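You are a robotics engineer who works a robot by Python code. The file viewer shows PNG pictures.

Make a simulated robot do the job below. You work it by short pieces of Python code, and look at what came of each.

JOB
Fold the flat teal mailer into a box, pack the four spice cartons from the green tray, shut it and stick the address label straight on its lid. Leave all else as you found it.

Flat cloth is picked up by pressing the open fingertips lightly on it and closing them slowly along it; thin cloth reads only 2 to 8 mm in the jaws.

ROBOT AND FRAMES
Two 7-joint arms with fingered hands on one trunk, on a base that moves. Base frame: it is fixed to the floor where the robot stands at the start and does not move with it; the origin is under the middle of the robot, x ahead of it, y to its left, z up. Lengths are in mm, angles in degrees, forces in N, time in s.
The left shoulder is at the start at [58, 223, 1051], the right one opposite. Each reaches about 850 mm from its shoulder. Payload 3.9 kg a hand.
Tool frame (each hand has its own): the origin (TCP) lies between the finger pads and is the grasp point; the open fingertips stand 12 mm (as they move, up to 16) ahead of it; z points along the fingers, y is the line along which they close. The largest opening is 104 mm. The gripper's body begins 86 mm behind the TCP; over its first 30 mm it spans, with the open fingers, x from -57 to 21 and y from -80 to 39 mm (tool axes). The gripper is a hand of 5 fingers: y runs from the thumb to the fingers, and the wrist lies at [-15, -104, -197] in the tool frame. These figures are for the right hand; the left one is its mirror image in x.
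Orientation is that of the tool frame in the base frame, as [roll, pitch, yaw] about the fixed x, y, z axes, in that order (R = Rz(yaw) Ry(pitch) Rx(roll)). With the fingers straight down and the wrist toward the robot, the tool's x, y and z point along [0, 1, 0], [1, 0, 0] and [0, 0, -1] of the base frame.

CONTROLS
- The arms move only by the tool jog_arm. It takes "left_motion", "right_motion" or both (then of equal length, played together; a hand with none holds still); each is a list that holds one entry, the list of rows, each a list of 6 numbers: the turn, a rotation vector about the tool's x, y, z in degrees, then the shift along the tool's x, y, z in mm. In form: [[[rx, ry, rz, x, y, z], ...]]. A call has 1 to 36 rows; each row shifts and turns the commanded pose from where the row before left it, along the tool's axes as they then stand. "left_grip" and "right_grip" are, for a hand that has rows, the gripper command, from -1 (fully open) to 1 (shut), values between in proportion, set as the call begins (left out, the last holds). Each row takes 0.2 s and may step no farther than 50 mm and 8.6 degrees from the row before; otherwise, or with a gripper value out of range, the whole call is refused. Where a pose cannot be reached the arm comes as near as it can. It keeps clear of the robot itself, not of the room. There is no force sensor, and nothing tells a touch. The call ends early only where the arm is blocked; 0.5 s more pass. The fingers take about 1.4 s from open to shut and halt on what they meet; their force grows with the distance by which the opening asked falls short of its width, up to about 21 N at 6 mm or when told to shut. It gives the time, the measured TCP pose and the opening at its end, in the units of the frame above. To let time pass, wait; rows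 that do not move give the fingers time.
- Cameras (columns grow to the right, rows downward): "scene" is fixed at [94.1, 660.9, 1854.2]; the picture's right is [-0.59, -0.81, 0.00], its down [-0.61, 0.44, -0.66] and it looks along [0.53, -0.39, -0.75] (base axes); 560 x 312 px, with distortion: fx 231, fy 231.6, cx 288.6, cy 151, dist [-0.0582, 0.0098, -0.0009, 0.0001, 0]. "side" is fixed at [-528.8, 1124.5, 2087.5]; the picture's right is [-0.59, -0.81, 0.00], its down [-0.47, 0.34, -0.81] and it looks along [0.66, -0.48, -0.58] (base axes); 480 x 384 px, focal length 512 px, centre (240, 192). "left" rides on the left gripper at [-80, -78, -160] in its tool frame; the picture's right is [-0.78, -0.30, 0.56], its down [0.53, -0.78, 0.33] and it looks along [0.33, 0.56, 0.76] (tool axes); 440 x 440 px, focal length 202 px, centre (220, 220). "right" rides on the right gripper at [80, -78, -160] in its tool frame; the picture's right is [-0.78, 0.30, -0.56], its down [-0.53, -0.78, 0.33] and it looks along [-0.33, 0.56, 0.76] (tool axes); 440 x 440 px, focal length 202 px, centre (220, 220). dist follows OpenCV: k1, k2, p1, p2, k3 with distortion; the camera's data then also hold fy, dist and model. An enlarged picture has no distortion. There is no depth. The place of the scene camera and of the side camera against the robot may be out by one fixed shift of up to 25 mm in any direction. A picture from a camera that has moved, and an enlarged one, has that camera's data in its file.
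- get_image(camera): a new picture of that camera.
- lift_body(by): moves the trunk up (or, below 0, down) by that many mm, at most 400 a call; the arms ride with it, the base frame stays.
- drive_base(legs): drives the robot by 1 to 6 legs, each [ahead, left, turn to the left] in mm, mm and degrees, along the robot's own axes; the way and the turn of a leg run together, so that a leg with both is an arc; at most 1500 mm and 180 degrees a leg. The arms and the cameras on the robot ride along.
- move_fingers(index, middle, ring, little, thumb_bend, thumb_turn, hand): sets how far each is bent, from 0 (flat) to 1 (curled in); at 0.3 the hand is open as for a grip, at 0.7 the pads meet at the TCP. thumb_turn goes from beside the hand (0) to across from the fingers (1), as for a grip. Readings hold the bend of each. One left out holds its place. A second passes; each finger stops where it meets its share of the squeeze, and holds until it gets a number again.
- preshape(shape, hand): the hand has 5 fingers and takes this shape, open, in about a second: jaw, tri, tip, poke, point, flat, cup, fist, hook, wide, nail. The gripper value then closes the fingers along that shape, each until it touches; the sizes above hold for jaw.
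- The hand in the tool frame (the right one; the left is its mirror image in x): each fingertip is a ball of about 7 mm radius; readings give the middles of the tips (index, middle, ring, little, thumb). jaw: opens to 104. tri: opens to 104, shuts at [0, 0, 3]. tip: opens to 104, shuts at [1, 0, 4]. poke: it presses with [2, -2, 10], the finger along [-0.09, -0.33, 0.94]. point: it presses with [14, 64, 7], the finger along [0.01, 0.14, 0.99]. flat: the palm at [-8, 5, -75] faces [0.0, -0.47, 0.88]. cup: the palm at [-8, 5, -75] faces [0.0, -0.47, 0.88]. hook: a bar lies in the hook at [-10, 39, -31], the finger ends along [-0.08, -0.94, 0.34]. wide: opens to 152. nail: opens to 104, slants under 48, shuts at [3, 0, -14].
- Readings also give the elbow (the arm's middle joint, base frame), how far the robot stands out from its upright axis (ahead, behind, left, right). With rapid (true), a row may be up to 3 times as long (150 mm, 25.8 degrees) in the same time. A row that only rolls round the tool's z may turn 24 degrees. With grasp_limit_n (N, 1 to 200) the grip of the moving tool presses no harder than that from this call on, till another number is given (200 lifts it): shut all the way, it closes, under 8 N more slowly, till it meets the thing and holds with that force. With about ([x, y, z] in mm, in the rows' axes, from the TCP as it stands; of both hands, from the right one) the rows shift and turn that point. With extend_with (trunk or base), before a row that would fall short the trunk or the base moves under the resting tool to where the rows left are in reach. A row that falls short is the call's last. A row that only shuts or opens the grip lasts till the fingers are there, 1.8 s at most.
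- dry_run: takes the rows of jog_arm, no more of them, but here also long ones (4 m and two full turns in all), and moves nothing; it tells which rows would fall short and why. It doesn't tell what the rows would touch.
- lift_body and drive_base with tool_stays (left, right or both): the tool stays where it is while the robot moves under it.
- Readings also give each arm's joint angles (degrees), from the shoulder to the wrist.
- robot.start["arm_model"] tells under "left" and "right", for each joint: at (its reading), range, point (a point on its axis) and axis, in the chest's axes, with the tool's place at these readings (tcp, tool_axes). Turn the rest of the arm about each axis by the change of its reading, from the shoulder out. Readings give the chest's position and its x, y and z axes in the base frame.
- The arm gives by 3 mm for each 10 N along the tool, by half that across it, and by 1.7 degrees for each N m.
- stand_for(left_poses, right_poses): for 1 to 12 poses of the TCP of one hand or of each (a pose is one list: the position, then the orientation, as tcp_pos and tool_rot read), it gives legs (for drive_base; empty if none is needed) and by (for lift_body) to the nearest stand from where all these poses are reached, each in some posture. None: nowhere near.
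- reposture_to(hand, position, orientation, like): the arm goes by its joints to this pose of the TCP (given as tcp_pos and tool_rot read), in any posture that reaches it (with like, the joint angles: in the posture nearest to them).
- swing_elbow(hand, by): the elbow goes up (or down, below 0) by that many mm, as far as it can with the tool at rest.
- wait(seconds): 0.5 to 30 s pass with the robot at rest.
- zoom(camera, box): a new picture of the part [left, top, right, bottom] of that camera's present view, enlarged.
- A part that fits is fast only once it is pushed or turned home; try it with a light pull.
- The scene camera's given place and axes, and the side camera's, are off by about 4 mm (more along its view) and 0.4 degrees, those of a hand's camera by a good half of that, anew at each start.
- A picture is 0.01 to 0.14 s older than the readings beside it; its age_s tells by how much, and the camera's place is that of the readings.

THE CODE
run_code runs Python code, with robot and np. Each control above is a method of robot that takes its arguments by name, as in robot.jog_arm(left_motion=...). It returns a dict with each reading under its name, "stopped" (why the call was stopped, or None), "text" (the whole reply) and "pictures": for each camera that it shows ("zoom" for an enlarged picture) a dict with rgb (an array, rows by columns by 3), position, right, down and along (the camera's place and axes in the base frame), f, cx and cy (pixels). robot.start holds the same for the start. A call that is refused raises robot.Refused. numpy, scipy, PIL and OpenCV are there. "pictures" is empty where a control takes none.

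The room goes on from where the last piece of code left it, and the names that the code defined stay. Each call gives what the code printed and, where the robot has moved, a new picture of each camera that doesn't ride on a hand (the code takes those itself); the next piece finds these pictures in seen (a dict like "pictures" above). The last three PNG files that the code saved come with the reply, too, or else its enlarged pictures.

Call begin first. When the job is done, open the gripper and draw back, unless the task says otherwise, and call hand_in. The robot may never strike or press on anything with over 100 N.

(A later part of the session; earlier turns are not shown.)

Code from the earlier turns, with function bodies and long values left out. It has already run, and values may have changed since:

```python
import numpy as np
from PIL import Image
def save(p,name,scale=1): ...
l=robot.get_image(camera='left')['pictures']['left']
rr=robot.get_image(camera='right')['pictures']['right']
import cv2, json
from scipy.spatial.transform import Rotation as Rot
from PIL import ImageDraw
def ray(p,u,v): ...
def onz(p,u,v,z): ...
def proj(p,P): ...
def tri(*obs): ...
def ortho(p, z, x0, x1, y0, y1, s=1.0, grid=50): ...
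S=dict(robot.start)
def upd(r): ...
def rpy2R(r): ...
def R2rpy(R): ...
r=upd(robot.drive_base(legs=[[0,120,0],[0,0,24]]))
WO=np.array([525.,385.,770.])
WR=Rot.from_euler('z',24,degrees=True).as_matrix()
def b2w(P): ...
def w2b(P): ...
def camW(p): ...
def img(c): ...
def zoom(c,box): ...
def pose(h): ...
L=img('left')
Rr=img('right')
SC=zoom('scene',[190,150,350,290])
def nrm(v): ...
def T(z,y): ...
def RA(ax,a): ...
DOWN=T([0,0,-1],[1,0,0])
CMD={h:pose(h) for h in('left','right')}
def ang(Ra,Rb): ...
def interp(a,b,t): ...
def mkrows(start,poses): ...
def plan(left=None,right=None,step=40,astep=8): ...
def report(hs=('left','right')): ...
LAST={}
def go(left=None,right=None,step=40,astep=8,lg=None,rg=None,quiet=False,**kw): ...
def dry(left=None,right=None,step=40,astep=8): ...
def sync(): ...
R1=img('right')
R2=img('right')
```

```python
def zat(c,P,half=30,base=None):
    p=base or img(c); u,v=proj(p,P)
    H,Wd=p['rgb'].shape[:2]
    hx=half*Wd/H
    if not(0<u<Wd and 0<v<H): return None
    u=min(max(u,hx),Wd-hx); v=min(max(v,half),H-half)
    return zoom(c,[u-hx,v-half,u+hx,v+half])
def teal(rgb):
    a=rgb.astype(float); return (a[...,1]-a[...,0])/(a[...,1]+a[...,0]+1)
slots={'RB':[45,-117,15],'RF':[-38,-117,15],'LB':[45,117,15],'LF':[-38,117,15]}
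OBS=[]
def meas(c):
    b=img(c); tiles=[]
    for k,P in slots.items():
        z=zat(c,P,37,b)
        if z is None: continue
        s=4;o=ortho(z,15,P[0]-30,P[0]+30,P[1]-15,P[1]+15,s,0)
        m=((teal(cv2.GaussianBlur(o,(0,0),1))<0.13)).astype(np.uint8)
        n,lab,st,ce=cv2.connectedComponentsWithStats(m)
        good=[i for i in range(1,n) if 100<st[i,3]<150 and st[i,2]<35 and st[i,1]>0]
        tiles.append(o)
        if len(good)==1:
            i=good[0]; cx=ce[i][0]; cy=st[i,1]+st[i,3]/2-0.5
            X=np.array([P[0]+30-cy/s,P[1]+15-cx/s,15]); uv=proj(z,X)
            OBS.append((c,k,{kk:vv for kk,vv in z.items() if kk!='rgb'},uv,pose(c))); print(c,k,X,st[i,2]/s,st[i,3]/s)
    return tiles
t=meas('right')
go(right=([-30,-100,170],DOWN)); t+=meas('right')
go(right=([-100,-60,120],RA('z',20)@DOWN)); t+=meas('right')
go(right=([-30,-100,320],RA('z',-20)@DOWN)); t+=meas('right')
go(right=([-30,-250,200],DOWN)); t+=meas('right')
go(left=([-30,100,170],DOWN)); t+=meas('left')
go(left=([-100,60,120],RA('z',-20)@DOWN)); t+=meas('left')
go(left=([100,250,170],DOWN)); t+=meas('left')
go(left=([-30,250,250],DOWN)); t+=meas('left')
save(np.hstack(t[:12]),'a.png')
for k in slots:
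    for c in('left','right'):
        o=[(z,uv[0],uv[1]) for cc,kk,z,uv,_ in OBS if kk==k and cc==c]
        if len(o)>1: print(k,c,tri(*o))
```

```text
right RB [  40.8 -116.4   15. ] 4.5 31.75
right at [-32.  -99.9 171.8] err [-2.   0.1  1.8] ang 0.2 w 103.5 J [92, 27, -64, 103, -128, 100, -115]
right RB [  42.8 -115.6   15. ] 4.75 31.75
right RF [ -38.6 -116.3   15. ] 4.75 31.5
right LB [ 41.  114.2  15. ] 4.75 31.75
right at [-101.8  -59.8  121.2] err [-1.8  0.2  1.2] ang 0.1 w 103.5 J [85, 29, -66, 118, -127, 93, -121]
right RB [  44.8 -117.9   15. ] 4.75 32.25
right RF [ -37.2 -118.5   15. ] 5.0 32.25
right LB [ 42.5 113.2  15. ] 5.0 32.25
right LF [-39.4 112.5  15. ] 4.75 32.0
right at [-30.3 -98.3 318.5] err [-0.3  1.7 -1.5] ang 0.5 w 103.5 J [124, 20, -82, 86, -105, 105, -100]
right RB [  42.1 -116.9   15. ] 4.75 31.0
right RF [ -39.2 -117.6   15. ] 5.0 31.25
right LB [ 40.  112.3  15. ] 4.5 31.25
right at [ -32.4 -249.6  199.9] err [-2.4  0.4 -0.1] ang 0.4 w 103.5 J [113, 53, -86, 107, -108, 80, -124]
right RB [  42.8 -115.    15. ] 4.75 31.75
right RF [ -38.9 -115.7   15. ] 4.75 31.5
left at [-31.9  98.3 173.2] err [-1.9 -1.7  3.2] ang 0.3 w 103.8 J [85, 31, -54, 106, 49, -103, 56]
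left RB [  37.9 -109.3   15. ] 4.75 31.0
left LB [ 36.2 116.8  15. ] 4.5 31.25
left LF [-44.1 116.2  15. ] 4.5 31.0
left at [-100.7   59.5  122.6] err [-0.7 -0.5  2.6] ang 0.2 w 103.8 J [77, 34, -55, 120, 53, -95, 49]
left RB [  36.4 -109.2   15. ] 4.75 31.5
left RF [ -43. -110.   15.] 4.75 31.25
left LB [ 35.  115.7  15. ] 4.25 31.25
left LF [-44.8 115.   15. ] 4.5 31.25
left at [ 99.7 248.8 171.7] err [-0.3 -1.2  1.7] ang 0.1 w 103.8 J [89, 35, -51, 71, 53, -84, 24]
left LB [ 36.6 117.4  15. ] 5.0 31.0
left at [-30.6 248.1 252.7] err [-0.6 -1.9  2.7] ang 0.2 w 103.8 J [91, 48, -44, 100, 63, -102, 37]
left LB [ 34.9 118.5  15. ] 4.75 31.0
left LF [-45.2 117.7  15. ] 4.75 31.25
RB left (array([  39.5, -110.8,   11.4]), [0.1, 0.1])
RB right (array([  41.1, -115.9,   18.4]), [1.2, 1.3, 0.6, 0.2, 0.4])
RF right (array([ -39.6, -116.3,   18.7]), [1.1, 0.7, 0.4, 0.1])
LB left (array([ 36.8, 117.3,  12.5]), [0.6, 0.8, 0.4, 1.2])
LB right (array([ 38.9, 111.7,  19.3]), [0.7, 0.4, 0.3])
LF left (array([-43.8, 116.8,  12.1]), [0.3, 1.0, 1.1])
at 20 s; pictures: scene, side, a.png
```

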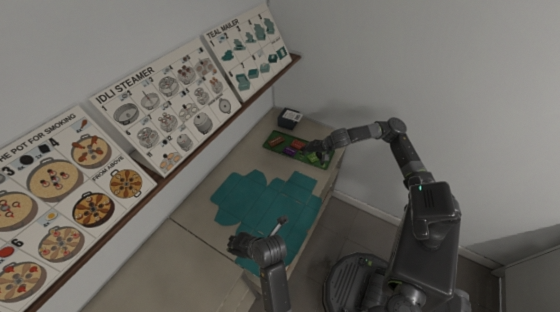

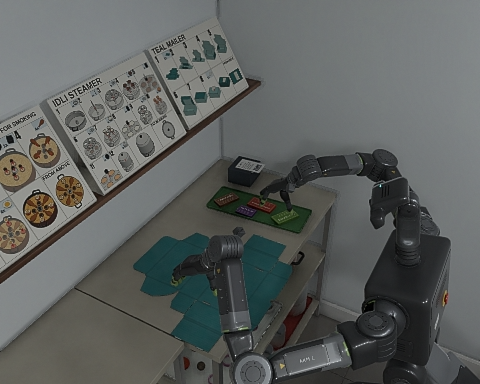

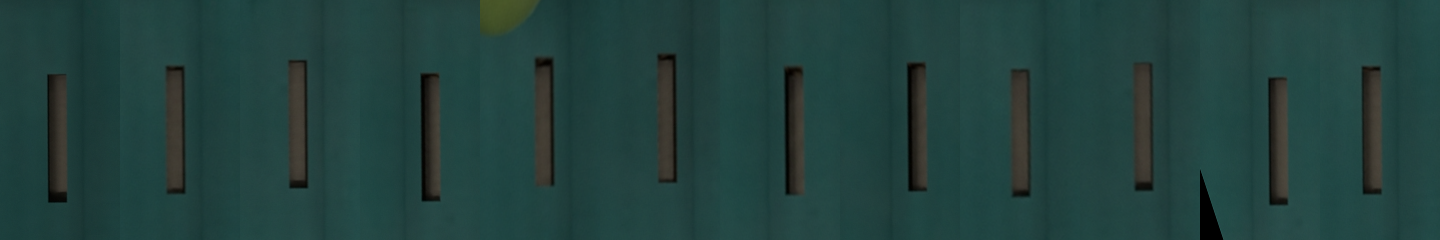

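```python
CAMP={'right':np.array([80,-78,-160.]),'left':np.array([-80,-78,-160.])}
CAMA={'right':nrm([-0.33,0.56,0.76]),'left':nrm([0.33,0.56,0.76])}
for R,p in[(RA('z',50)@DOWN,[40,-60,100]),(RA('x',25)@DOWN,[0,-140,130]),(RA('y',-25)@DOWN,[20,-80,150]),(RA('y',20)@RA('z',30)@DOWN,[-20,-30,130]),(RA('x',-20)@RA('z',-15)@DOWN,[-30,-60,100])]:
    if 'every row' in dry(right=(p,R),step=50):
        go(right=(p,R)); meas('right')
go(right=([-30,-250,220],DOWN))
M=np.diag([1,-1,1.]);MX=np.diag([-1,1,1.])
def mir(p,R): return (M@np.asarray(p,float), M@R@MX)
for R,p in[(RA('z',50)@DOWN,[40,-60,100]),(RA('x',25)@DOWN,[0,-140,130]),(RA('y',-25)@DOWN,[20,-80,150]),(RA('y',20)@RA('z',30)@DOWN,[-20,-30,130]),(RA('x',-20)@RA('z',-15)@DOWN,[-30,-60,100])]:
    if 'every row' in dry(left=mir(p,R),step=50):
        go(left=mir(p,R)); meas('left')
go(left=([-30,250,220],DOWN))
from scipy.optimize import least_squares
def corr(p,x):
    C=np.stack([p['right'],p['down'],p['along']],1); q=dict(p)
    q['position']=p['position']+C@x[:3]; C2=C@Rot.from_rotvec(np.radians(x[3:6])).as_matrix()
    q['right'],q['down'],q['along']=C2.T; return q
ks=list(slots)
def res(x):
    o=[]
    for c,k,z,uv,_ in OBS:
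        q=corr(z,x[0:6] if c=='left' else x[6:12]); i=ks.index(k); X=np.r_[x[12+2*i:14+2*i],x[20]]
        O,d=ray(q,*uv); e=X-O; e=e-d*(e@d); o+=list(e/0.7)
    o+=list(x[0:3]/2.5)+list(x[3:6]/0.3)+list(x[6:9]/2.5)+list(x[9:12]/0.3)
    return np.array(o)
x0=np.r_[np.zeros(12),np.array([slots[k][:2] for k in ks]).ravel(),15]
sol=least_squares(res,x0); np.set_printoptions(precision=2); print(sol.x, np.sqrt(np.mean(sol.fun**2))*0.7); print(np.sqrt(np.diag(np.linalg.inv(sol.jac.T@sol.jac))))
```

```text
right at [  -3.7 -139.8  129.2] err [-3.7  0.2 -0.8] ang 0.2 w 103.5 J [98, 48, -83, 104, -112, 58, -109]
right RB [  41.6 -117.9   15. ] 5.0 31.5
right RF [ -39.8 -118.6   15. ] 5.0 31.25
right LB [ 39.8 111.4  15. ] 4.25 31.25
right LF [-41.8 110.7  15. ] 4.25 31.25
right at [ 18.2 -79.6 150.2] err [-1.8  0.4  0.2] ang 0.4 w 103.5 J [103, 29, -94, 109, -150, 81, -92]
right RB [  41.5 -116.3   15. ] 4.75 31.75
right RF [ -40.1 -116.9   15. ] 5.0 32.0
right at [-21.  -29.5 130.2] err [-1.   0.5  0.2] ang 0.4 w 103.5 J [103, 19, -84, 76, -90, 76, -149]
right LB [ 41.4 113.2  15. ] 4.5 31.5
right LF [-40.2 112.4  15. ] 4.5 31.25
right at [-30.8 -59.9  98.7] err [-0.8  0.1 -1.3] ang 0.4 w 103.5 J [111, 7, -104, 90, -119, 100, -90]
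right RB [  40.6 -116.7   15. ] 4.75 32.0
right RF [ -41.2 -117.3   15. ] 4.75 31.75
right at [ -31.3 -251.8  221.2] err [-1.3 -1.8  1.2] ang 0.1 w 103.5 J [119, 52, -92, 106, -105, 79, -125]
left at [ 36.9  59.4 100.9] err [-3.1 -0.6  0.9] ang 0.3 w 103.8 J [79, 25, -52, 77, 70, -76, -9]
left RB [  40.9 -108.8   15. ] 4.75 31.0
left RF [ -39.1 -109.7   15. ] 5.0 31.0
left LF [-41.2 115.9  15. ] 4.5 31.25
left at [ -0.9 137.8 130.9] err [-0.9 -2.2  0.9] ang 0.6 w 103.8 J [67, 42, -40, 102, 59, -76, 51]
left RB [  37.  -108.8   15. ] 4.5 30.75
left RF [ -42.9 -109.7   15. ] 5.0 31.0
left LB [ 36.1 116.6  15. ] 4.75 31.0
left LF [-44.  116.2  15. ] 4.75 31.25
left at [ 19.5  78.4 153.1] err [-0.5 -1.6  3.1] ang 0.2 w 103.8 J [74, 31, -58, 112, 19, -86, 60]
left LB [ 34.6 114.9  15. ] 4.25 31.0
left LF [-45.2 114.3  15. ] 4.5 31.25
left at [-20.4  28.  131. ] err [-0.4 -2.   1. ] ang 0.5 w 103.8 J [84, 18, -53, 78, 69, -96, 22]
left RB [  38.6 -110.6   15. ] 4.5 31.0
left RF [ -41.6 -111.3   15. ] 4.75 31.0
left at [-30.4  59.6 100.7] err [-0.4 -0.4  0.7] ang 0.4 w 103.8 J [91, 16, -80, 97, 37, -113, 74]
left LB [ 34.8 113.4  15. ] 4.0 30.75
left LF [-45.  112.8  15. ] 4.0 30.75
left at [-32.2 249.2 223.4] err [-2.2 -0.8  3.4] ang 0.2 w 103.8 J [100, 55, -64, 103, 70, -89, 43]
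[  -0.     -1.14   -0.83    0.34    0.09   -0.26   -2.53   -1.41    2.62   -0.25   -0.19   -0.17   41.35 -114.24  -39.63 -115.06   38.99  114.32  -42.05
  113.56   13.25] 0.4247660245071928
[0.88 1.11 0.65 0.17 0.14 0.09 0.82 0.97 0.65 0.13 0.12 0.09 0.49 0.49 0.49 0.49 0.51 0.5  0.5  0.49 0.46]
at 41 s; pictures: scene, side, 114_zoom.png, 118_zoom.png, 119_zoom.png
```

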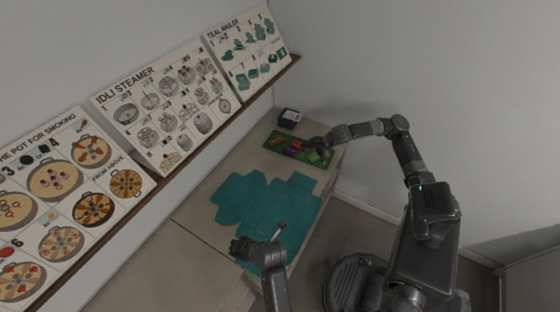

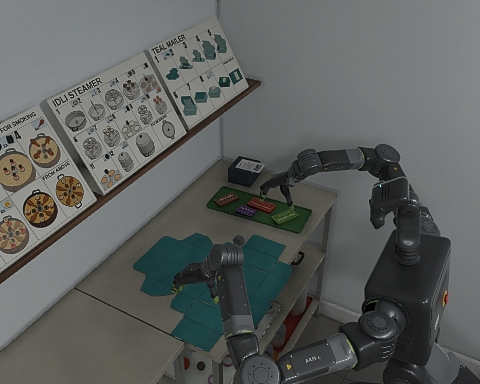

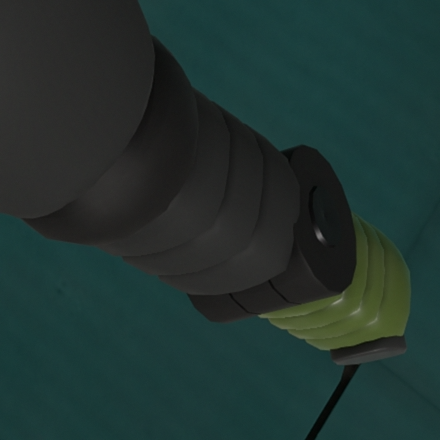

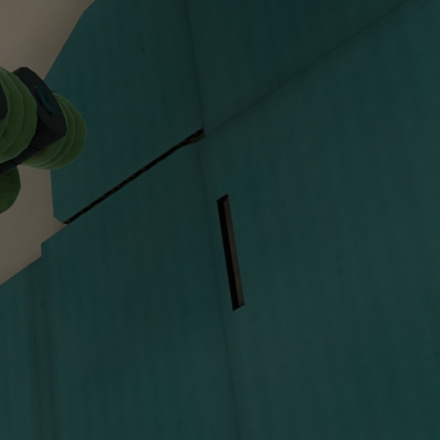

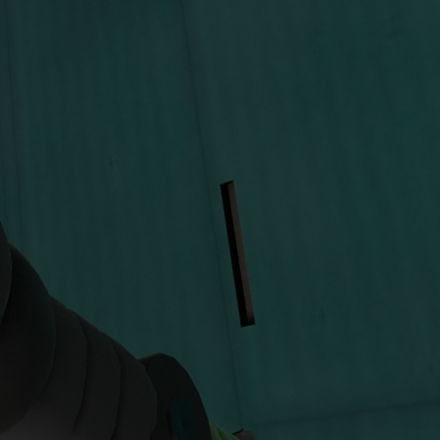

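```python
np.set_printoptions(precision=1)
CC={'left':sol.x[0:6].copy(),'right':sol.x[6:12].copy(),'scene':np.zeros(6),'side':np.zeros(6)}
WO=w2b([-0.33,-0.35,10.]); WR=Rot.from_euler('z',24.58,degrees=True).as_matrix(); sync()
def img(c): return corr(camW(robot.get_image(camera=c)['pictures'][c]),CC[c])
def zoom(c,box): return corr(camW(robot.zoom(camera=c,box=[int(round(b)) for b in box])['pictures']['zoom']),CC[c])
def bigimg(c,box=None,k=3):
    # stitched, enlarged picture
    b=img(c);H,Wd=b['rgb'].shape[:2]
    box=box or [0,0,Wd,H]
    tw,th=Wd/k,H/k; ps=[]
    nx=int(np.ceil((box[2]-box[0])/tw-1e-6)); ny=int(np.ceil((box[3]-box[1])/th-1e-6))
    for j in range(ny):
        for i in range(nx):
            x=min(box[0]+i*tw,Wd-tw); y=min(box[1]+j*th,H-th)
            ps.append(zoom(c,[max(0,x-1),max(0,y-1),min(Wd,x+tw+1),min(H,y+th+1)]))
    return ps
def orthoM(ps,z,x0,x1,y0,y1,s=1.0,grid=50,gain=1.0):
    xs=np.arange(x1,x0,-1/s); ys=np.arange(y1,y0,-1/s); Y,X=np.meshgrid(ys,xs); P=np.stack([X,Y,np.full_like(X,z)],-1)
    out=np.zeros(X.shape+(3,),np.uint8)
    for p in ps:
        uv=proj(p,P).astype(np.float32)-0.5; H,Wd=p['rgb'].shape[:2]
        m=(uv[...,0]>=0)&(uv[...,0]<=Wd-1)&(uv[...,1]>=0)&(uv[...,1]<=H-1)
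        im=cv2.remap(np.ascontiguousarray(p['rgb']),uv[...,0],uv[...,1],cv2.INTER_LINEAR); out[m]=im[m]
    out=np.clip(out*gain,0,255).astype(np.uint8)
    im=Image.fromarray(out); d=ImageDraw.Draw(im)
    if grid:
        for x in range(int(np.ceil(x0/grid)*grid),int(x1)+1,grid):
            d.text((2,(x1-x)*s-5),str(x),fill=(255,255,0))
            for y in range(int(np.ceil(y0/grid)*grid),int(y1)+1,grid):
                u,v=(y1-y)*s,(x1-x)*s; d.line([u-2,v,u+2,v],fill=(255,255,0)); d.line([u,v-2,u,v+2],fill=(255,255,0))
        for y in range(int(np.ceil(y0/grid)*grid),int(y1)+1,grid): d.text(((y1-y)*s-8,2),str(y),fill=(255,255,0))
    return np.array(im)
go(right=([60,-290,200],RA('z',0)@DOWN))
ps=bigimg('right',[0,0,293,440],3)
save(orthoM(ps,3,-100,400,-310,30,2.5,50,1.8),'a.png')
go(right=([-80,-290,200],RA('z',0)@DOWN))
ps=bigimg('right',[0,0,293,440],3)
save(orthoM(ps,3,-170,110,-310,30,3,50,1.8),'b.png')
```

```text
right at [  59.7 -289.8  199.1] err [-0.3  0.2 -0.9] ang 0.3 w 103.6 J [115, 45, -90, 81, -103, 72, -142]
right at [ -77.9 -288.8  200. ] err [2.1 1.2 0. ] ang 0.3 w 103.6 J [121, 63, -90, 115, -103, 80, -127]
at 44 s; pictures: scene, side, a.png, b.png
```

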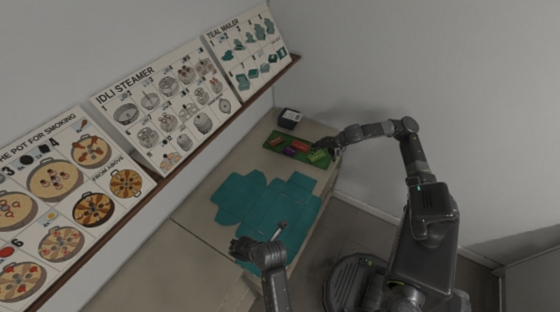

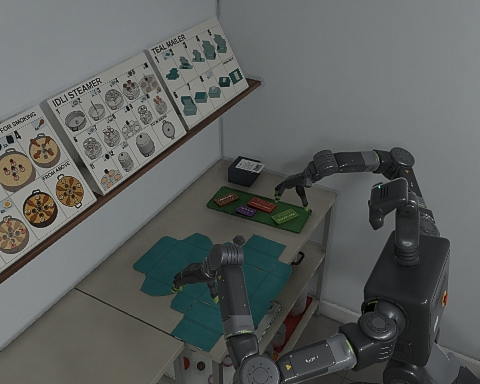

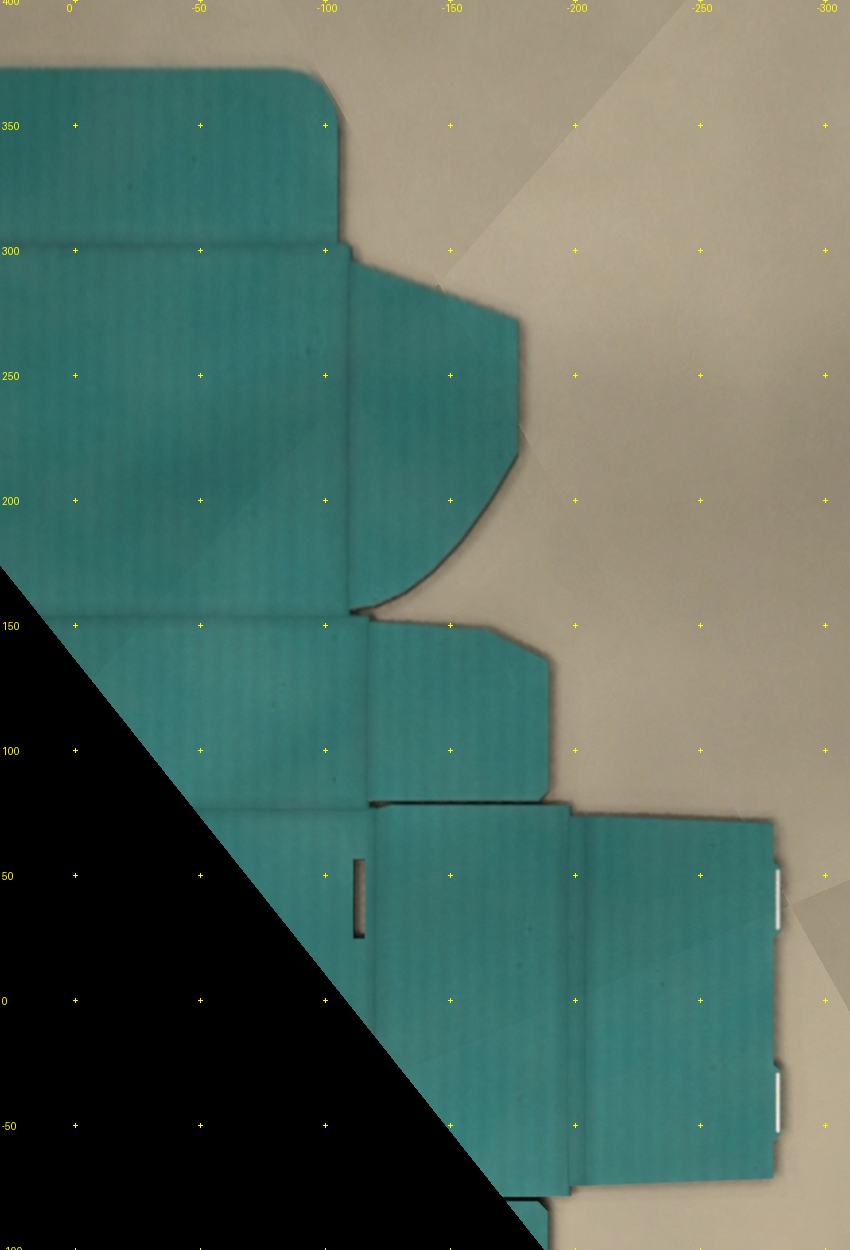

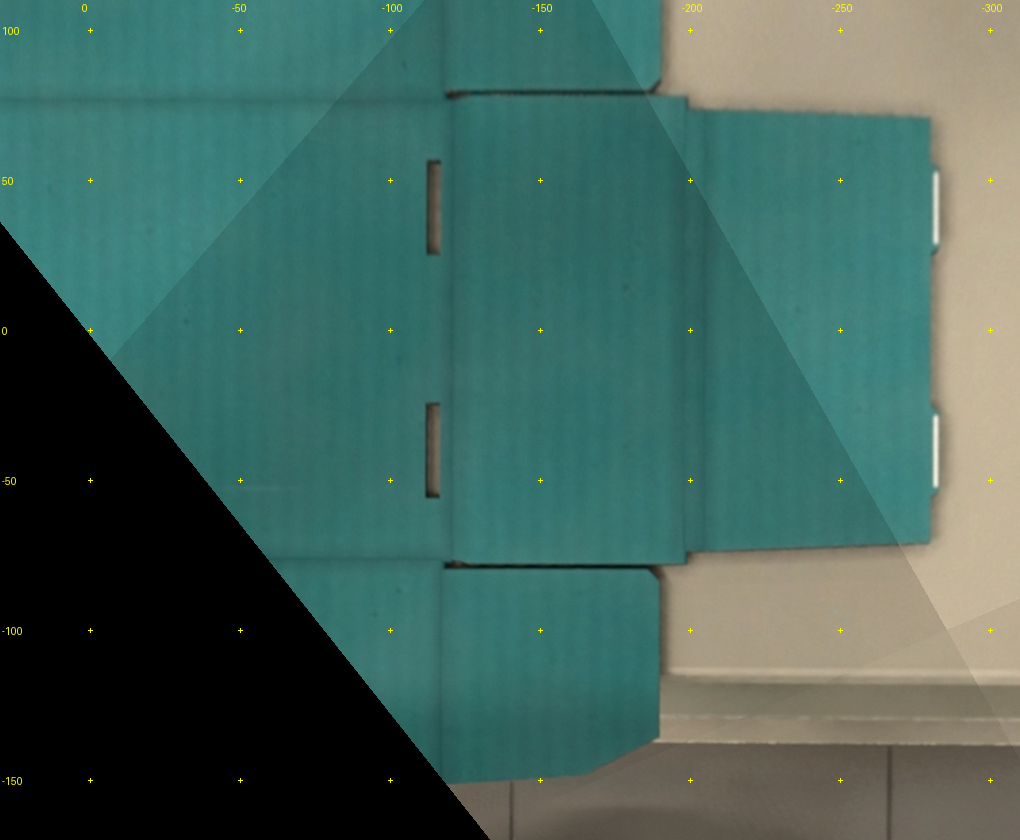

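```python
r=upd(robot.lift_body(by=100)); sync(); report()
go(right=([-20,-120,150],RA('z',90)@DOWN) if 'every row' in dry(right=([-20,-120,150],RA('z',90)@DOWN)) else ([-20,-120,150],RA('z',40)@DOWN), left=([-100,330,300],DOWN))
def tipsW(h):
    p,R=pose(h); return np.array(S[h+'_fingertips'])@R.T+p
def shape(h,s): upd(robot.preshape(shape=s,hand=h))
t=[];t2=[]
for s in['jaw','nail','flat','point','poke','hook']:
    shape('right',s); print(s,S['right_bend'],S['right_fingertips'])
    p,R=pose('right'); t.append(zat('side',p+R@[0,-10,-70],40)['rgb'])
t=[np.clip(x*1.8,0,255).astype(np.uint8) for x in t]
save(np.vstack([np.hstack(t[:3]),np.hstack(t[3:])]),'a.png')
```

```text
left at [-28.  248.4 310.5] err [0. 0. 0.] ang 0.0 w 103.8 J [78, 45, -43, 96, 57, -97, 34]
right at [ -77.9 -287.4  299. ] err [0. 0. 0.] ang 0.0 w 103.6 J [93, 58, -68, 108, -111, 86, -133]
left at [-101.5  331.5  301.3] err [-1.5  1.5  1.3] ang 0.1 w 103.8 J [68, 63, -34, 108, 66, -95, 31]
right at [ -19.8 -121.2  148.8] err [ 0.2 -1.2 -1.2] ang 0.2 w 103.6 J [79, 36, -75, 90, -110, 61, -167]
jaw [0.3, 0.3, 0.3, 0.3, 0.3, 0.97] [[4.7, 58.5, 2.6], [-11.1, 59.2, 4.3], [-28.2, 59.0, 0.0], [-42.9, 57.0, -19.5], [1.0, -58.8, 2.1]]
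nail [0.31, 0.92, 0.94, 0.93, 0.3, 0.97] [[0.5, 57.7, 2.2], [-9.4, -3.1, -45.9], [-24.9, -7.2, -53.0], [-36.6, -9.0, -56.9], [1.0, -58.8, 2.1]]
flat [0.0, 0.02, 0.04, 0.12, 0.33, 0.16] [[10.5, 94.3, -21.4], [-11.4, 104.1, -16.8], [-34.4, 92.6, -19.4], [-56.4, 69.8, -29.7], [47.6, 51.0, -44.0]]
point [0.28, 0.96, 0.96, 0.96, 0.97, 0.6] [[12.5, 59.4, 1.8], [-9.7, -7.5, -52.3], [-25.4, -12.0, -56.2], [-36.0, -9.8, -60.9], [18.3, 32.1, -25.5]]
poke [0.72, 0.9, 0.92, 0.92, 1.0, 0.86] [[2.5, -5.5, -0.3], [-10.1, -2.5, -42.2], [-25.3, -7.9, -48.8], [-37.8, -8.0, -55.6], [15.1, 2.9, -36.2]]
hook [0.57, 0.5, 0.55, 0.61, 0.76, 0.15] [[8.2, 35.3, -14.6], [-10.2, 38.6, -7.9], [-27.8, 34.0, -14.8], [-48.6, 27.1, -29.1], [48.0, 50.2, -43.1]]
at 55 s; pictures: scene, side, a.png
```

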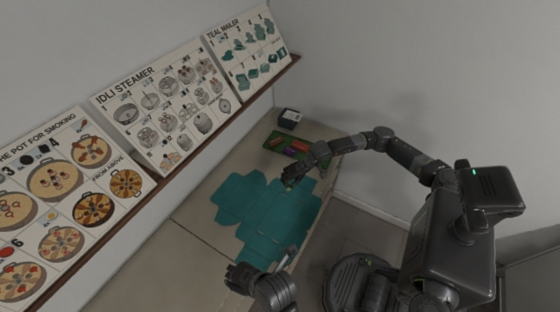

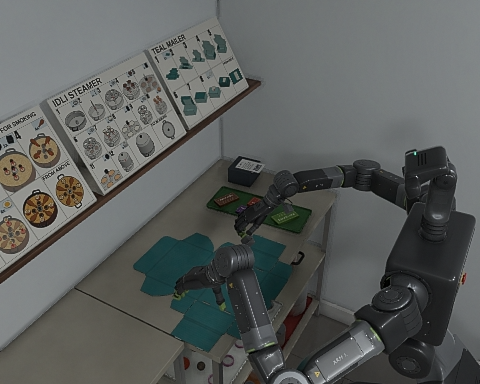

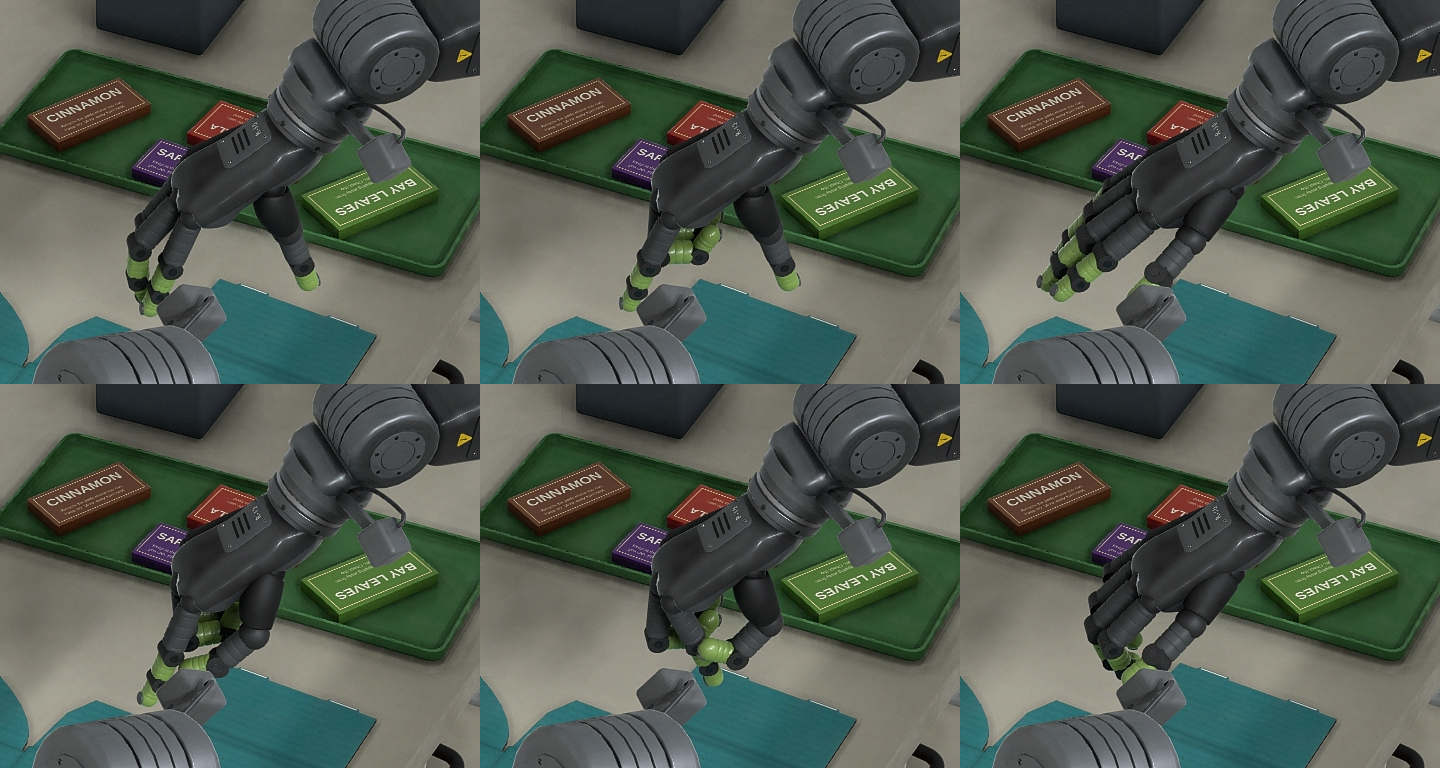

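```python
shape('right','jaw')
go(right=([-120,-250,320],DOWN))
def repost(h,p,R,like=None):
    a=dict(hand=h,position=[float(x) for x in w2b(p)],orientation=[float(x) for x in R2rpy(WR@R)])
    if like is not None: a['like']=[float(x) for x in like]
    try:
        r=upd(robot.reposture_to(**a)); CMD[h]=(np.asarray(p,float),R); report([h]); 
        if r['stopped']: CMD[h]=pose(h)
        return True
    except robot.Refused as e: print('refused',e); return False
repost('right',[-120,-250,320],DOWN,[80,50,-45,105,60,-100,40])
print(S['right_elbow'],S['left_elbow'],S['chest position'])
```

```text
right at [-121.4 -251.4  320.3] err [-1.4 -1.4  0.3] ang 0.3 w 100.9 J [96, 56, -66, 117, -109, 94, -124]
right at [-120.6 -250.3  320.1] err [-0.6 -0.3  0.1] ang 0.2 w 100.9 J [91, 54, -60, 117, 69, -96, 55]
[405.6, -220.9, 1164.2] [-49.6, 654.5, 1107.4] [-13.6, 113.9, 1162.2]
at 64 s; pictures: scene, side
```

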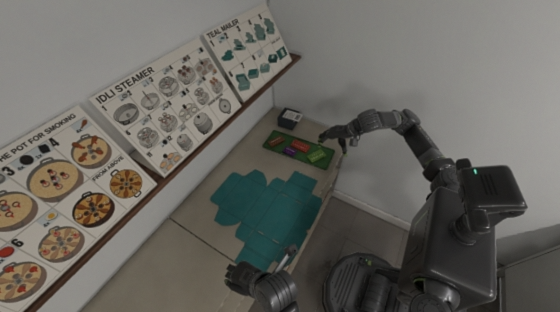

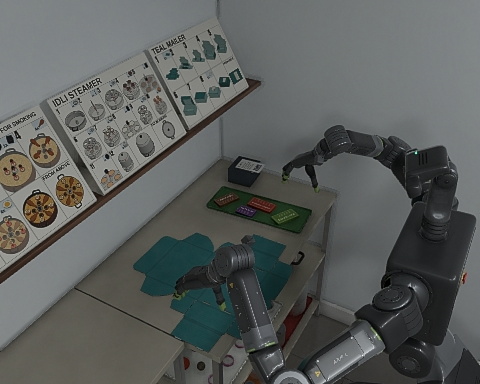

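```python
Rl=RA('x',-55)@RA('z',-10)@DOWN
print(dry(left=([70,130,230],Rl),right=([0,-130,200],DOWN)))
go(left=([70,130,230],Rl),right=([0,-130,200],DOWN))
def fing(h,**k): upd(robot.move_fingers(hand=h,**k))
def bright(x,g=1.8): return np.clip(x*g,0,255).astype(np.uint8)
p,R=pose('right')
HV={}
t=[]
def sideview(h,cam,s=3):
    # picture rectified onto the tool's y-z plane
    p,R=pose(h); z=zat(cam,p+R@[0,10,-50],70)
    Y,Z=np.meshgrid(np.arange(120,-100,-1/s),np.arange(-150,30,1/s))
    P=np.stack([np.zeros_like(Y)+(3 if h=='right' else -3),Y,Z],-1)@R.T+p
    uv=proj(z,P).astype(np.float32)-0.5
    im=Image.fromarray(bright(cv2.remap(np.ascontiguousarray(z['rgb']),uv[...,0],uv[...,1],cv2.INTER_CUBIC),2.2)); d=ImageDraw.Draw(im)
    for y in range(-100,121,20):
        d.text(((120-y)*s-6,0),str(y),fill=(255,255,0))
        for zz in range(-140,30,20):
            u,v=(120-y)*s,(zz+150)*s; d.ellipse([u-1,v-1,u+1,v+1],fill=(255,255,0))
    for zz in range(-140,30,20): d.text((0,(zz+150)*s-5),str(zz),fill=(255,255,0))
    for q in S[h+'_fingertips']:
        u,v=(120-q[1])*s,(q[2]+150)*s; d.ellipse([u-2,v-2,u+2,v+2],fill=(255,0,0))
    return np.array(im)
print(img('left')['position'])
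for s in['jaw','point','poke','flat']:
    shape('right',s); t.append(sideview('right','left'))
save(np.vstack([np.hstack(t[:2]),np.hstack(t[2:])]),'a.png')
```

```text
every row is in reach
left fingertips at the last pose, as now bent (base frame): [[589.0, 546.0, 1022.0], [589.0, 555.0, 1008.0], [587.0, 568.0, 996.0], [577.0, 590.0, 995.0], [479.0, 513.0, 1001.0]]
right fingertips at the last pose, as now bent (base frame): [[629.0, 296.0, 977.0], [637.0, 280.0, 976.0], [645.0, 266.0, 980.0], [648.0, 251.0, 1000.0], [525.0, 241.0, 978.0]]
left at [ 68.1 133.2 232.6] err [-1.9  3.2  2.6] ang 0.2 w 103.8 J [56, 29, -25, 68, 85, -59, 16]
right at [   1.4 -129.8  200.1] err [1.4 0.2 0.1] ang 0.3 w 100.9 J [84, 30, -73, 92, 50, -83, 58]
[-22.5 225.5 380.8]
at 71 s; pictures: scene, side, a.png
```

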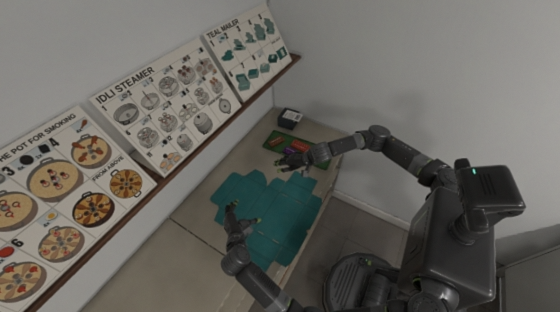

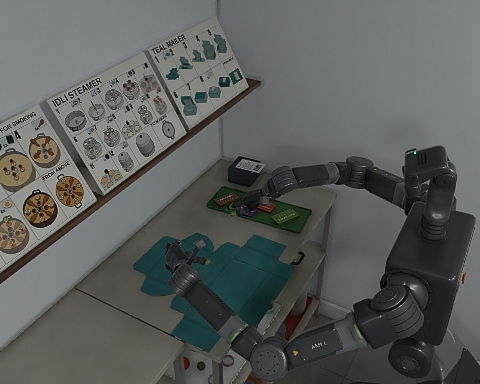

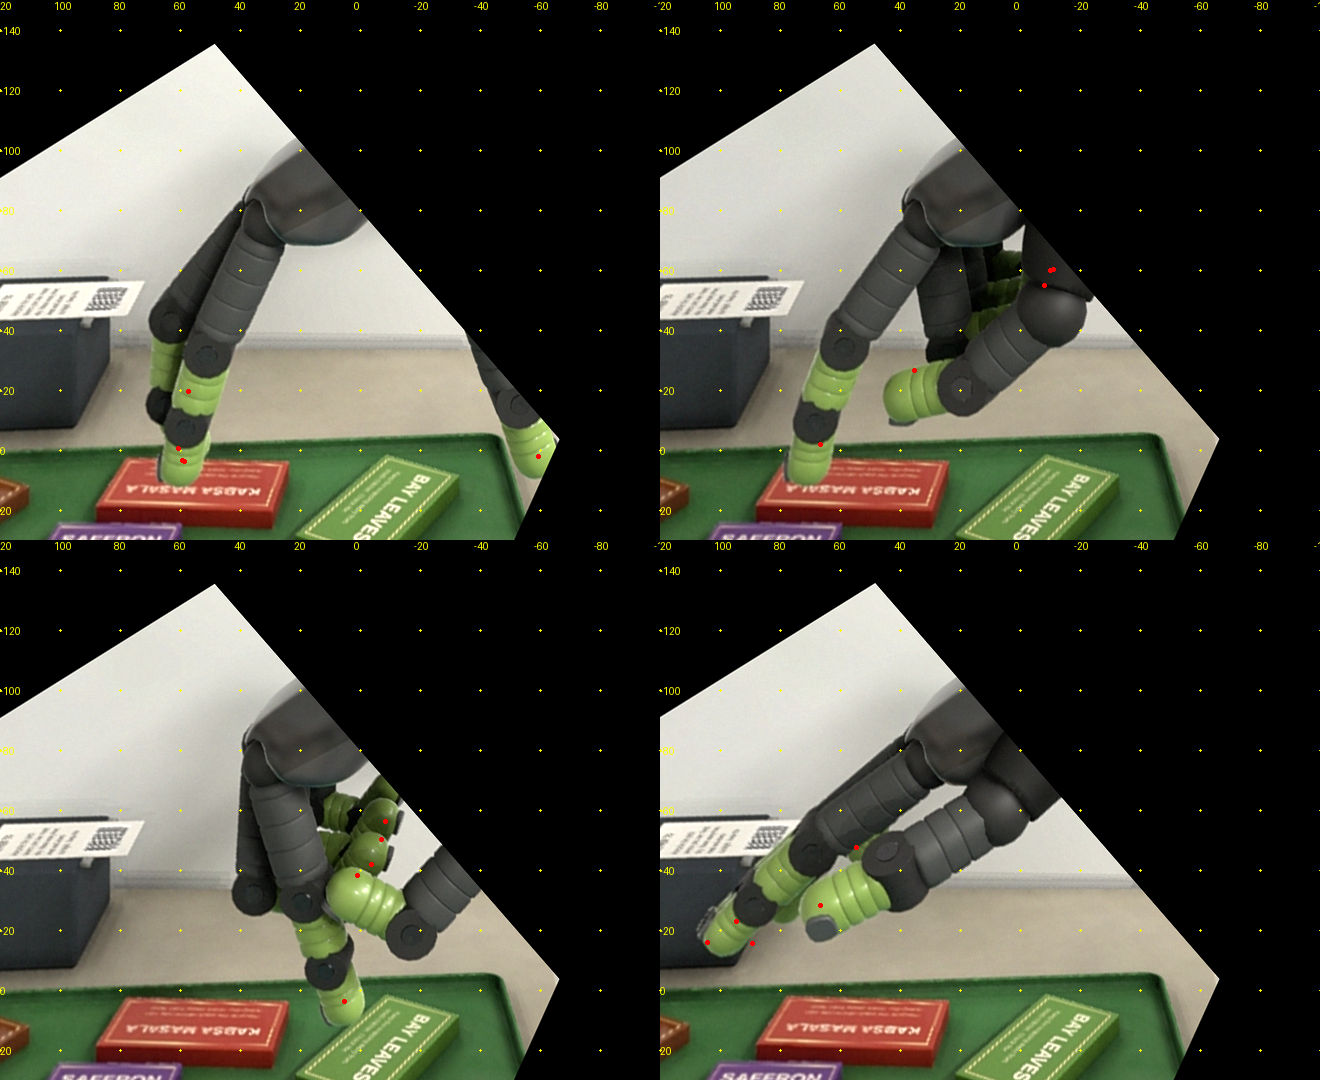

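```python
shape('right','jaw')
go(left=([-150,250,250],DOWN),right=([-200,-150,200],RA('y',30)@DOWN))
p=img('right'); save(bright(p['rgb'],1.5),'a.png',2)
print(b2w([*S['robot x, y, heading'][:2],0]),b2w(S['chest position']),S['stands out'])
save(bright(zoom('scene',[250,200,450,312])['rgb'],2),'b.png',2)
save(orthoM([p],-780+150,-900,100,-500,500,0.8,100,2),'c.png')
```

```text
left at [-150.7  251.7  250.8] err [-0.7  1.7  0.8] ang 0.2 w 103.8 J [60, 60, -35, 126, 61, -97, 48]
right at [-200.2 -151.6  200.6] err [-0.2 -1.6  0.6] ang 0.2 w 100.5 J [86, 40, -73, 113, 83, -102, 71]
[-587.9  -23.2 -780. ] [-601.5  -22.5  380.4] [513.0, 381.0, 582.0, 488.0]
at 74 s; pictures: scene, side, a.png, b.png, c.png
```

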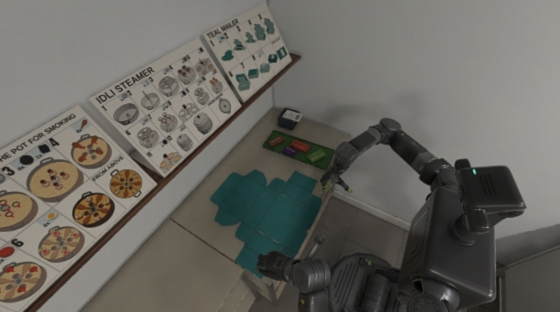

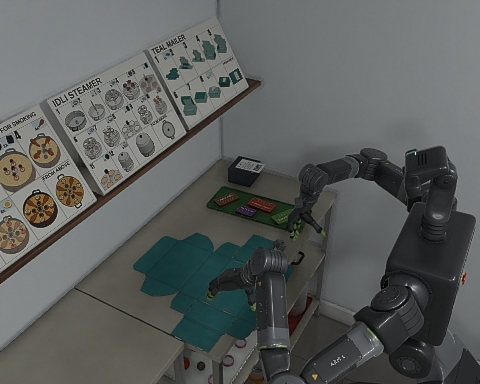

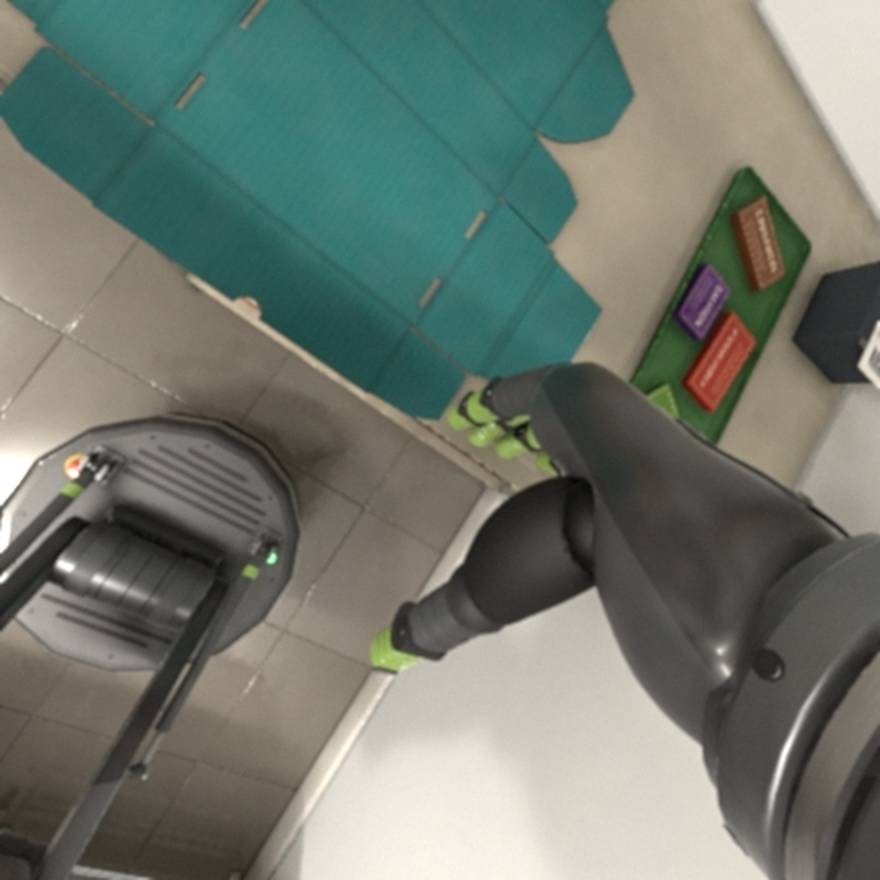

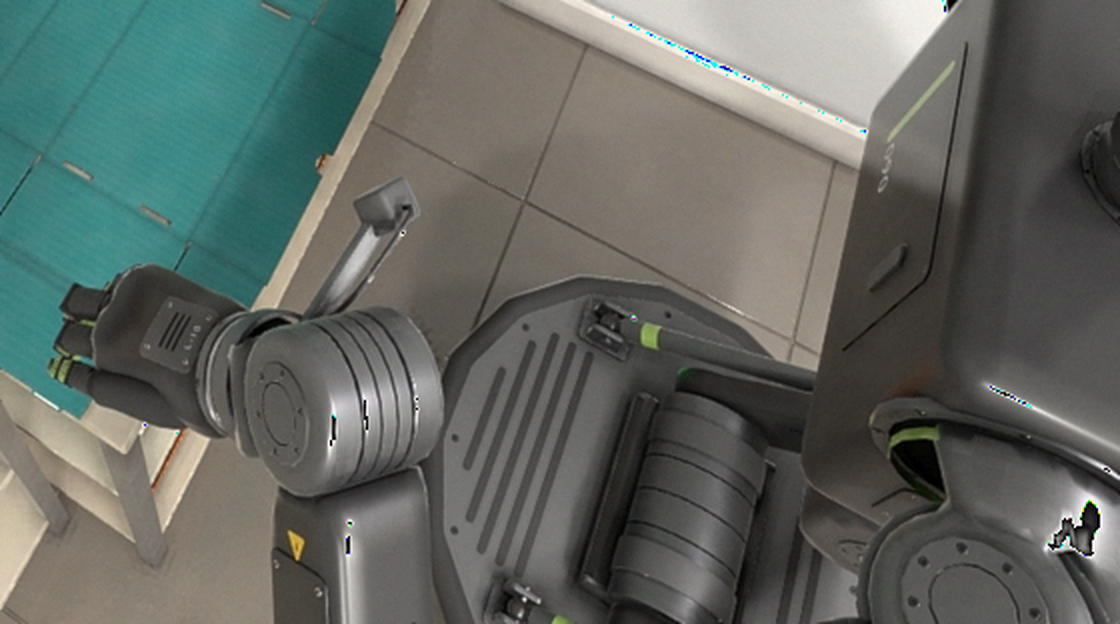

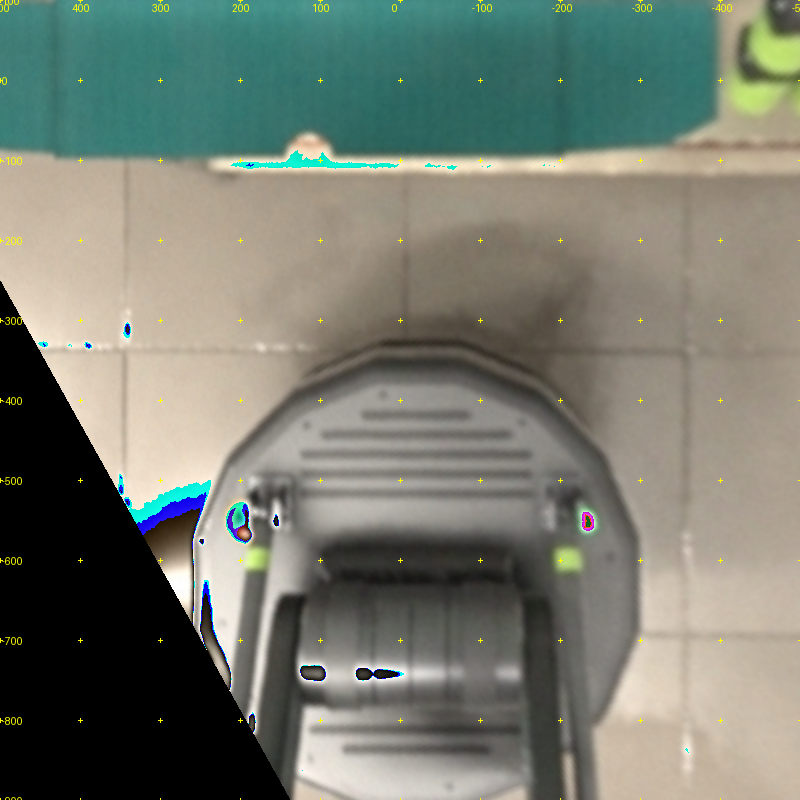

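```python
def bright(x,g=1.8): return np.clip(x*float(g),0,255).astype(np.uint8)
def wait(s=0.5): upd(robot.wait(seconds=s))
go(left=([0,250,250],DOWN),right=([0,-130,200],DOWN))
go(left=([70,130,230],Rl))
def sideview(h,cam,s=2.5):
    p,R=pose(h); z=zat(cam,p+R@[0,0,-55],100)
    Y,Z=np.meshgrid(np.arange(120,-80,-1/s),np.arange(-150,30,1/s))
    P=np.stack([np.zeros_like(Y)+(3 if h=='right' else -3),Y,Z],-1)@R.T+p
    uv=proj(z,P).astype(np.float32)-0.5
    im=Image.fromarray(bright(cv2.remap(np.ascontiguousarray(z['rgb']),uv[...,0],uv[...,1],cv2.INTER_CUBIC),2.0)); d=ImageDraw.Draw(im)
    for y in range(-80,121,20):
        d.text(((120-y)*s-6,0),str(y),fill=(255,0,255))
        for zz in range(-140,30,20):
            u,v=(120-y)*s,(zz+150)*s; d.ellipse([u-1,v-1,u+1,v+1],fill=(255,255,0))
    for zz in range(-140,30,20): d.text((0,(zz+150)*s-5),str(zz),fill=(255,0,255))
    for q in S[h+'_fingertips']:
        u,v=(120-q[1])*s,(q[2]+150)*s; d.ellipse([u-2,v-2,u+2,v+2],fill=(255,0,0))
    return np.array(im)
go(left=([20,130,190],Rl))
t=[]
for b,tb,tt in[(0,0,1),(0.15,0.3,1),(0.3,0.5,1),(0.5,0.7,1),(0.7,0,0),(1,0.3,0)]:
    fing('right',index=b,middle=b,ring=b,little=b,thumb_bend=tb,thumb_turn=tt); wait(1)
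    print(b,tb,tt,S['right_bend'],S['right_fingertips']); t.append(sideview('right','left'))
save(np.vstack([np.hstack(t[:3]),np.hstack(t[3:])]),'a.png')
AM=robot.start['arm_model']
def fk(h,q,full=False):
    m=AM[h]; R=np.eye(3); t=np.zeros(3); pts=[]; axs=[]
    for i in range(7):
        a=np.array(m['axis'][i]);a=a/np.linalg.norm(a); c=np.array(m['point'][i])
        pts.append(R@c+t); axs.append(R@a)
        Ri=Rot.from_rotvec(a*np.radians(q[i]-m['at'][i])).as_matrix()
        t=R@(c-Ri@c)+t; R=R@Ri
    p=R@np.array(m['tcp'])+t; Q=R@np.array(m['tool_axes']).T
    return (p,Q,np.array(pts),np.array(axs)) if full else (p,Q)
def chest(): return b2w(S['chest position']), WR.T@np.array(S['chest axes']).T
for h in('left','right'):
    c,C=chest(); p,Q=fk(h,S[h+'_joint angles']); print(C@p+c-pose(h)[0], ang(C@Q,pose(h)[1]))
```

```text
left at [ -1.  251.9 251.4] err [-1.   1.9  1.4] ang 0.3 w 103.8 J [71, 43, -43, 92, 51, -90, 32]
right at [   0.  -129.2  202.2] err [0.  0.8 2.2] ang 0.4 w 100.5 J [87, 30, -78, 92, 53, -81, 60]
left at [ 70.2 132.4 229.8] err [ 0.2  2.4 -0.2] ang 0.1 w 103.8 J [56, 27, -22, 68, 82, -60, 16]
left at [ 19.  132.6 191.1] err [-1.   2.6  1.1] ang 0.3 w 103.8 J [44, 33, -22, 82, 83, -56, 19]
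0 0 1 [0.0, 0.0, 0.0, 0.01, 0.05, 0.95] [[10.6, 97.6, -25.6], [-11.0, 106.5, -19.2], [-33.1, 97.7, -24.3], [-52.6, 75.3, -38.0], [2.0, -75.7, -6.5]]
0.15 0.3 1 [0.16, 0.15, 0.15, 0.15, 0.33, 0.99] [[9.7, 78.0, -8.0], [-10.8, 83.4, -2.8], [-30.3, 79.2, -8.5], [-47.6, 68.3, -27.5], [0.5, -58.8, 2.7]]
0.3 0.5 1 [0.31, 0.3, 0.3, 0.32, 0.58, 0.99] [[6.1, 57.0, 2.9], [-11.5, 59.3, 3.7], [-27.4, 59.3, 0.0], [-42.3, 54.8, -18.0], [-0.6, -33.8, 3.0]]
0.5 0.7 1 [0.5, 0.5, 0.5, 0.48, 0.71, 1.0] [[6.3, 32.6, 4.8], [-11.3, 32.9, 4.7], [-27.7, 33.5, 0.1], [-44.0, 37.1, -11.7], [-0.1, -7.2, 2.4]]
0.7 0 0 [0.69, 0.69, 0.69, 0.7, 0.0, 0.52] [[5.7, 7.5, 3.9], [-10.6, 7.3, 4.1], [-28.4, 8.3, 1.3], [-42.4, 9.9, -12.2], [68.6, -74.1, -30.3]]
1 0.3 0 [0.82, 0.89, 0.87, 0.89, 0.33, 0.01] [[3.7, -16.4, -17.5], [-9.7, -21.4, -34.8], [-22.9, -24.5, -34.0], [-29.4, -19.5, -45.0], [107.7, -27.9, -80.1]]
[-1.6 -1.7  1.7] 0.2207993496240274
[-2.1 -1.4  0.9] 0.19353301238950532
at 93 s; pictures: scene, side, a.png
```

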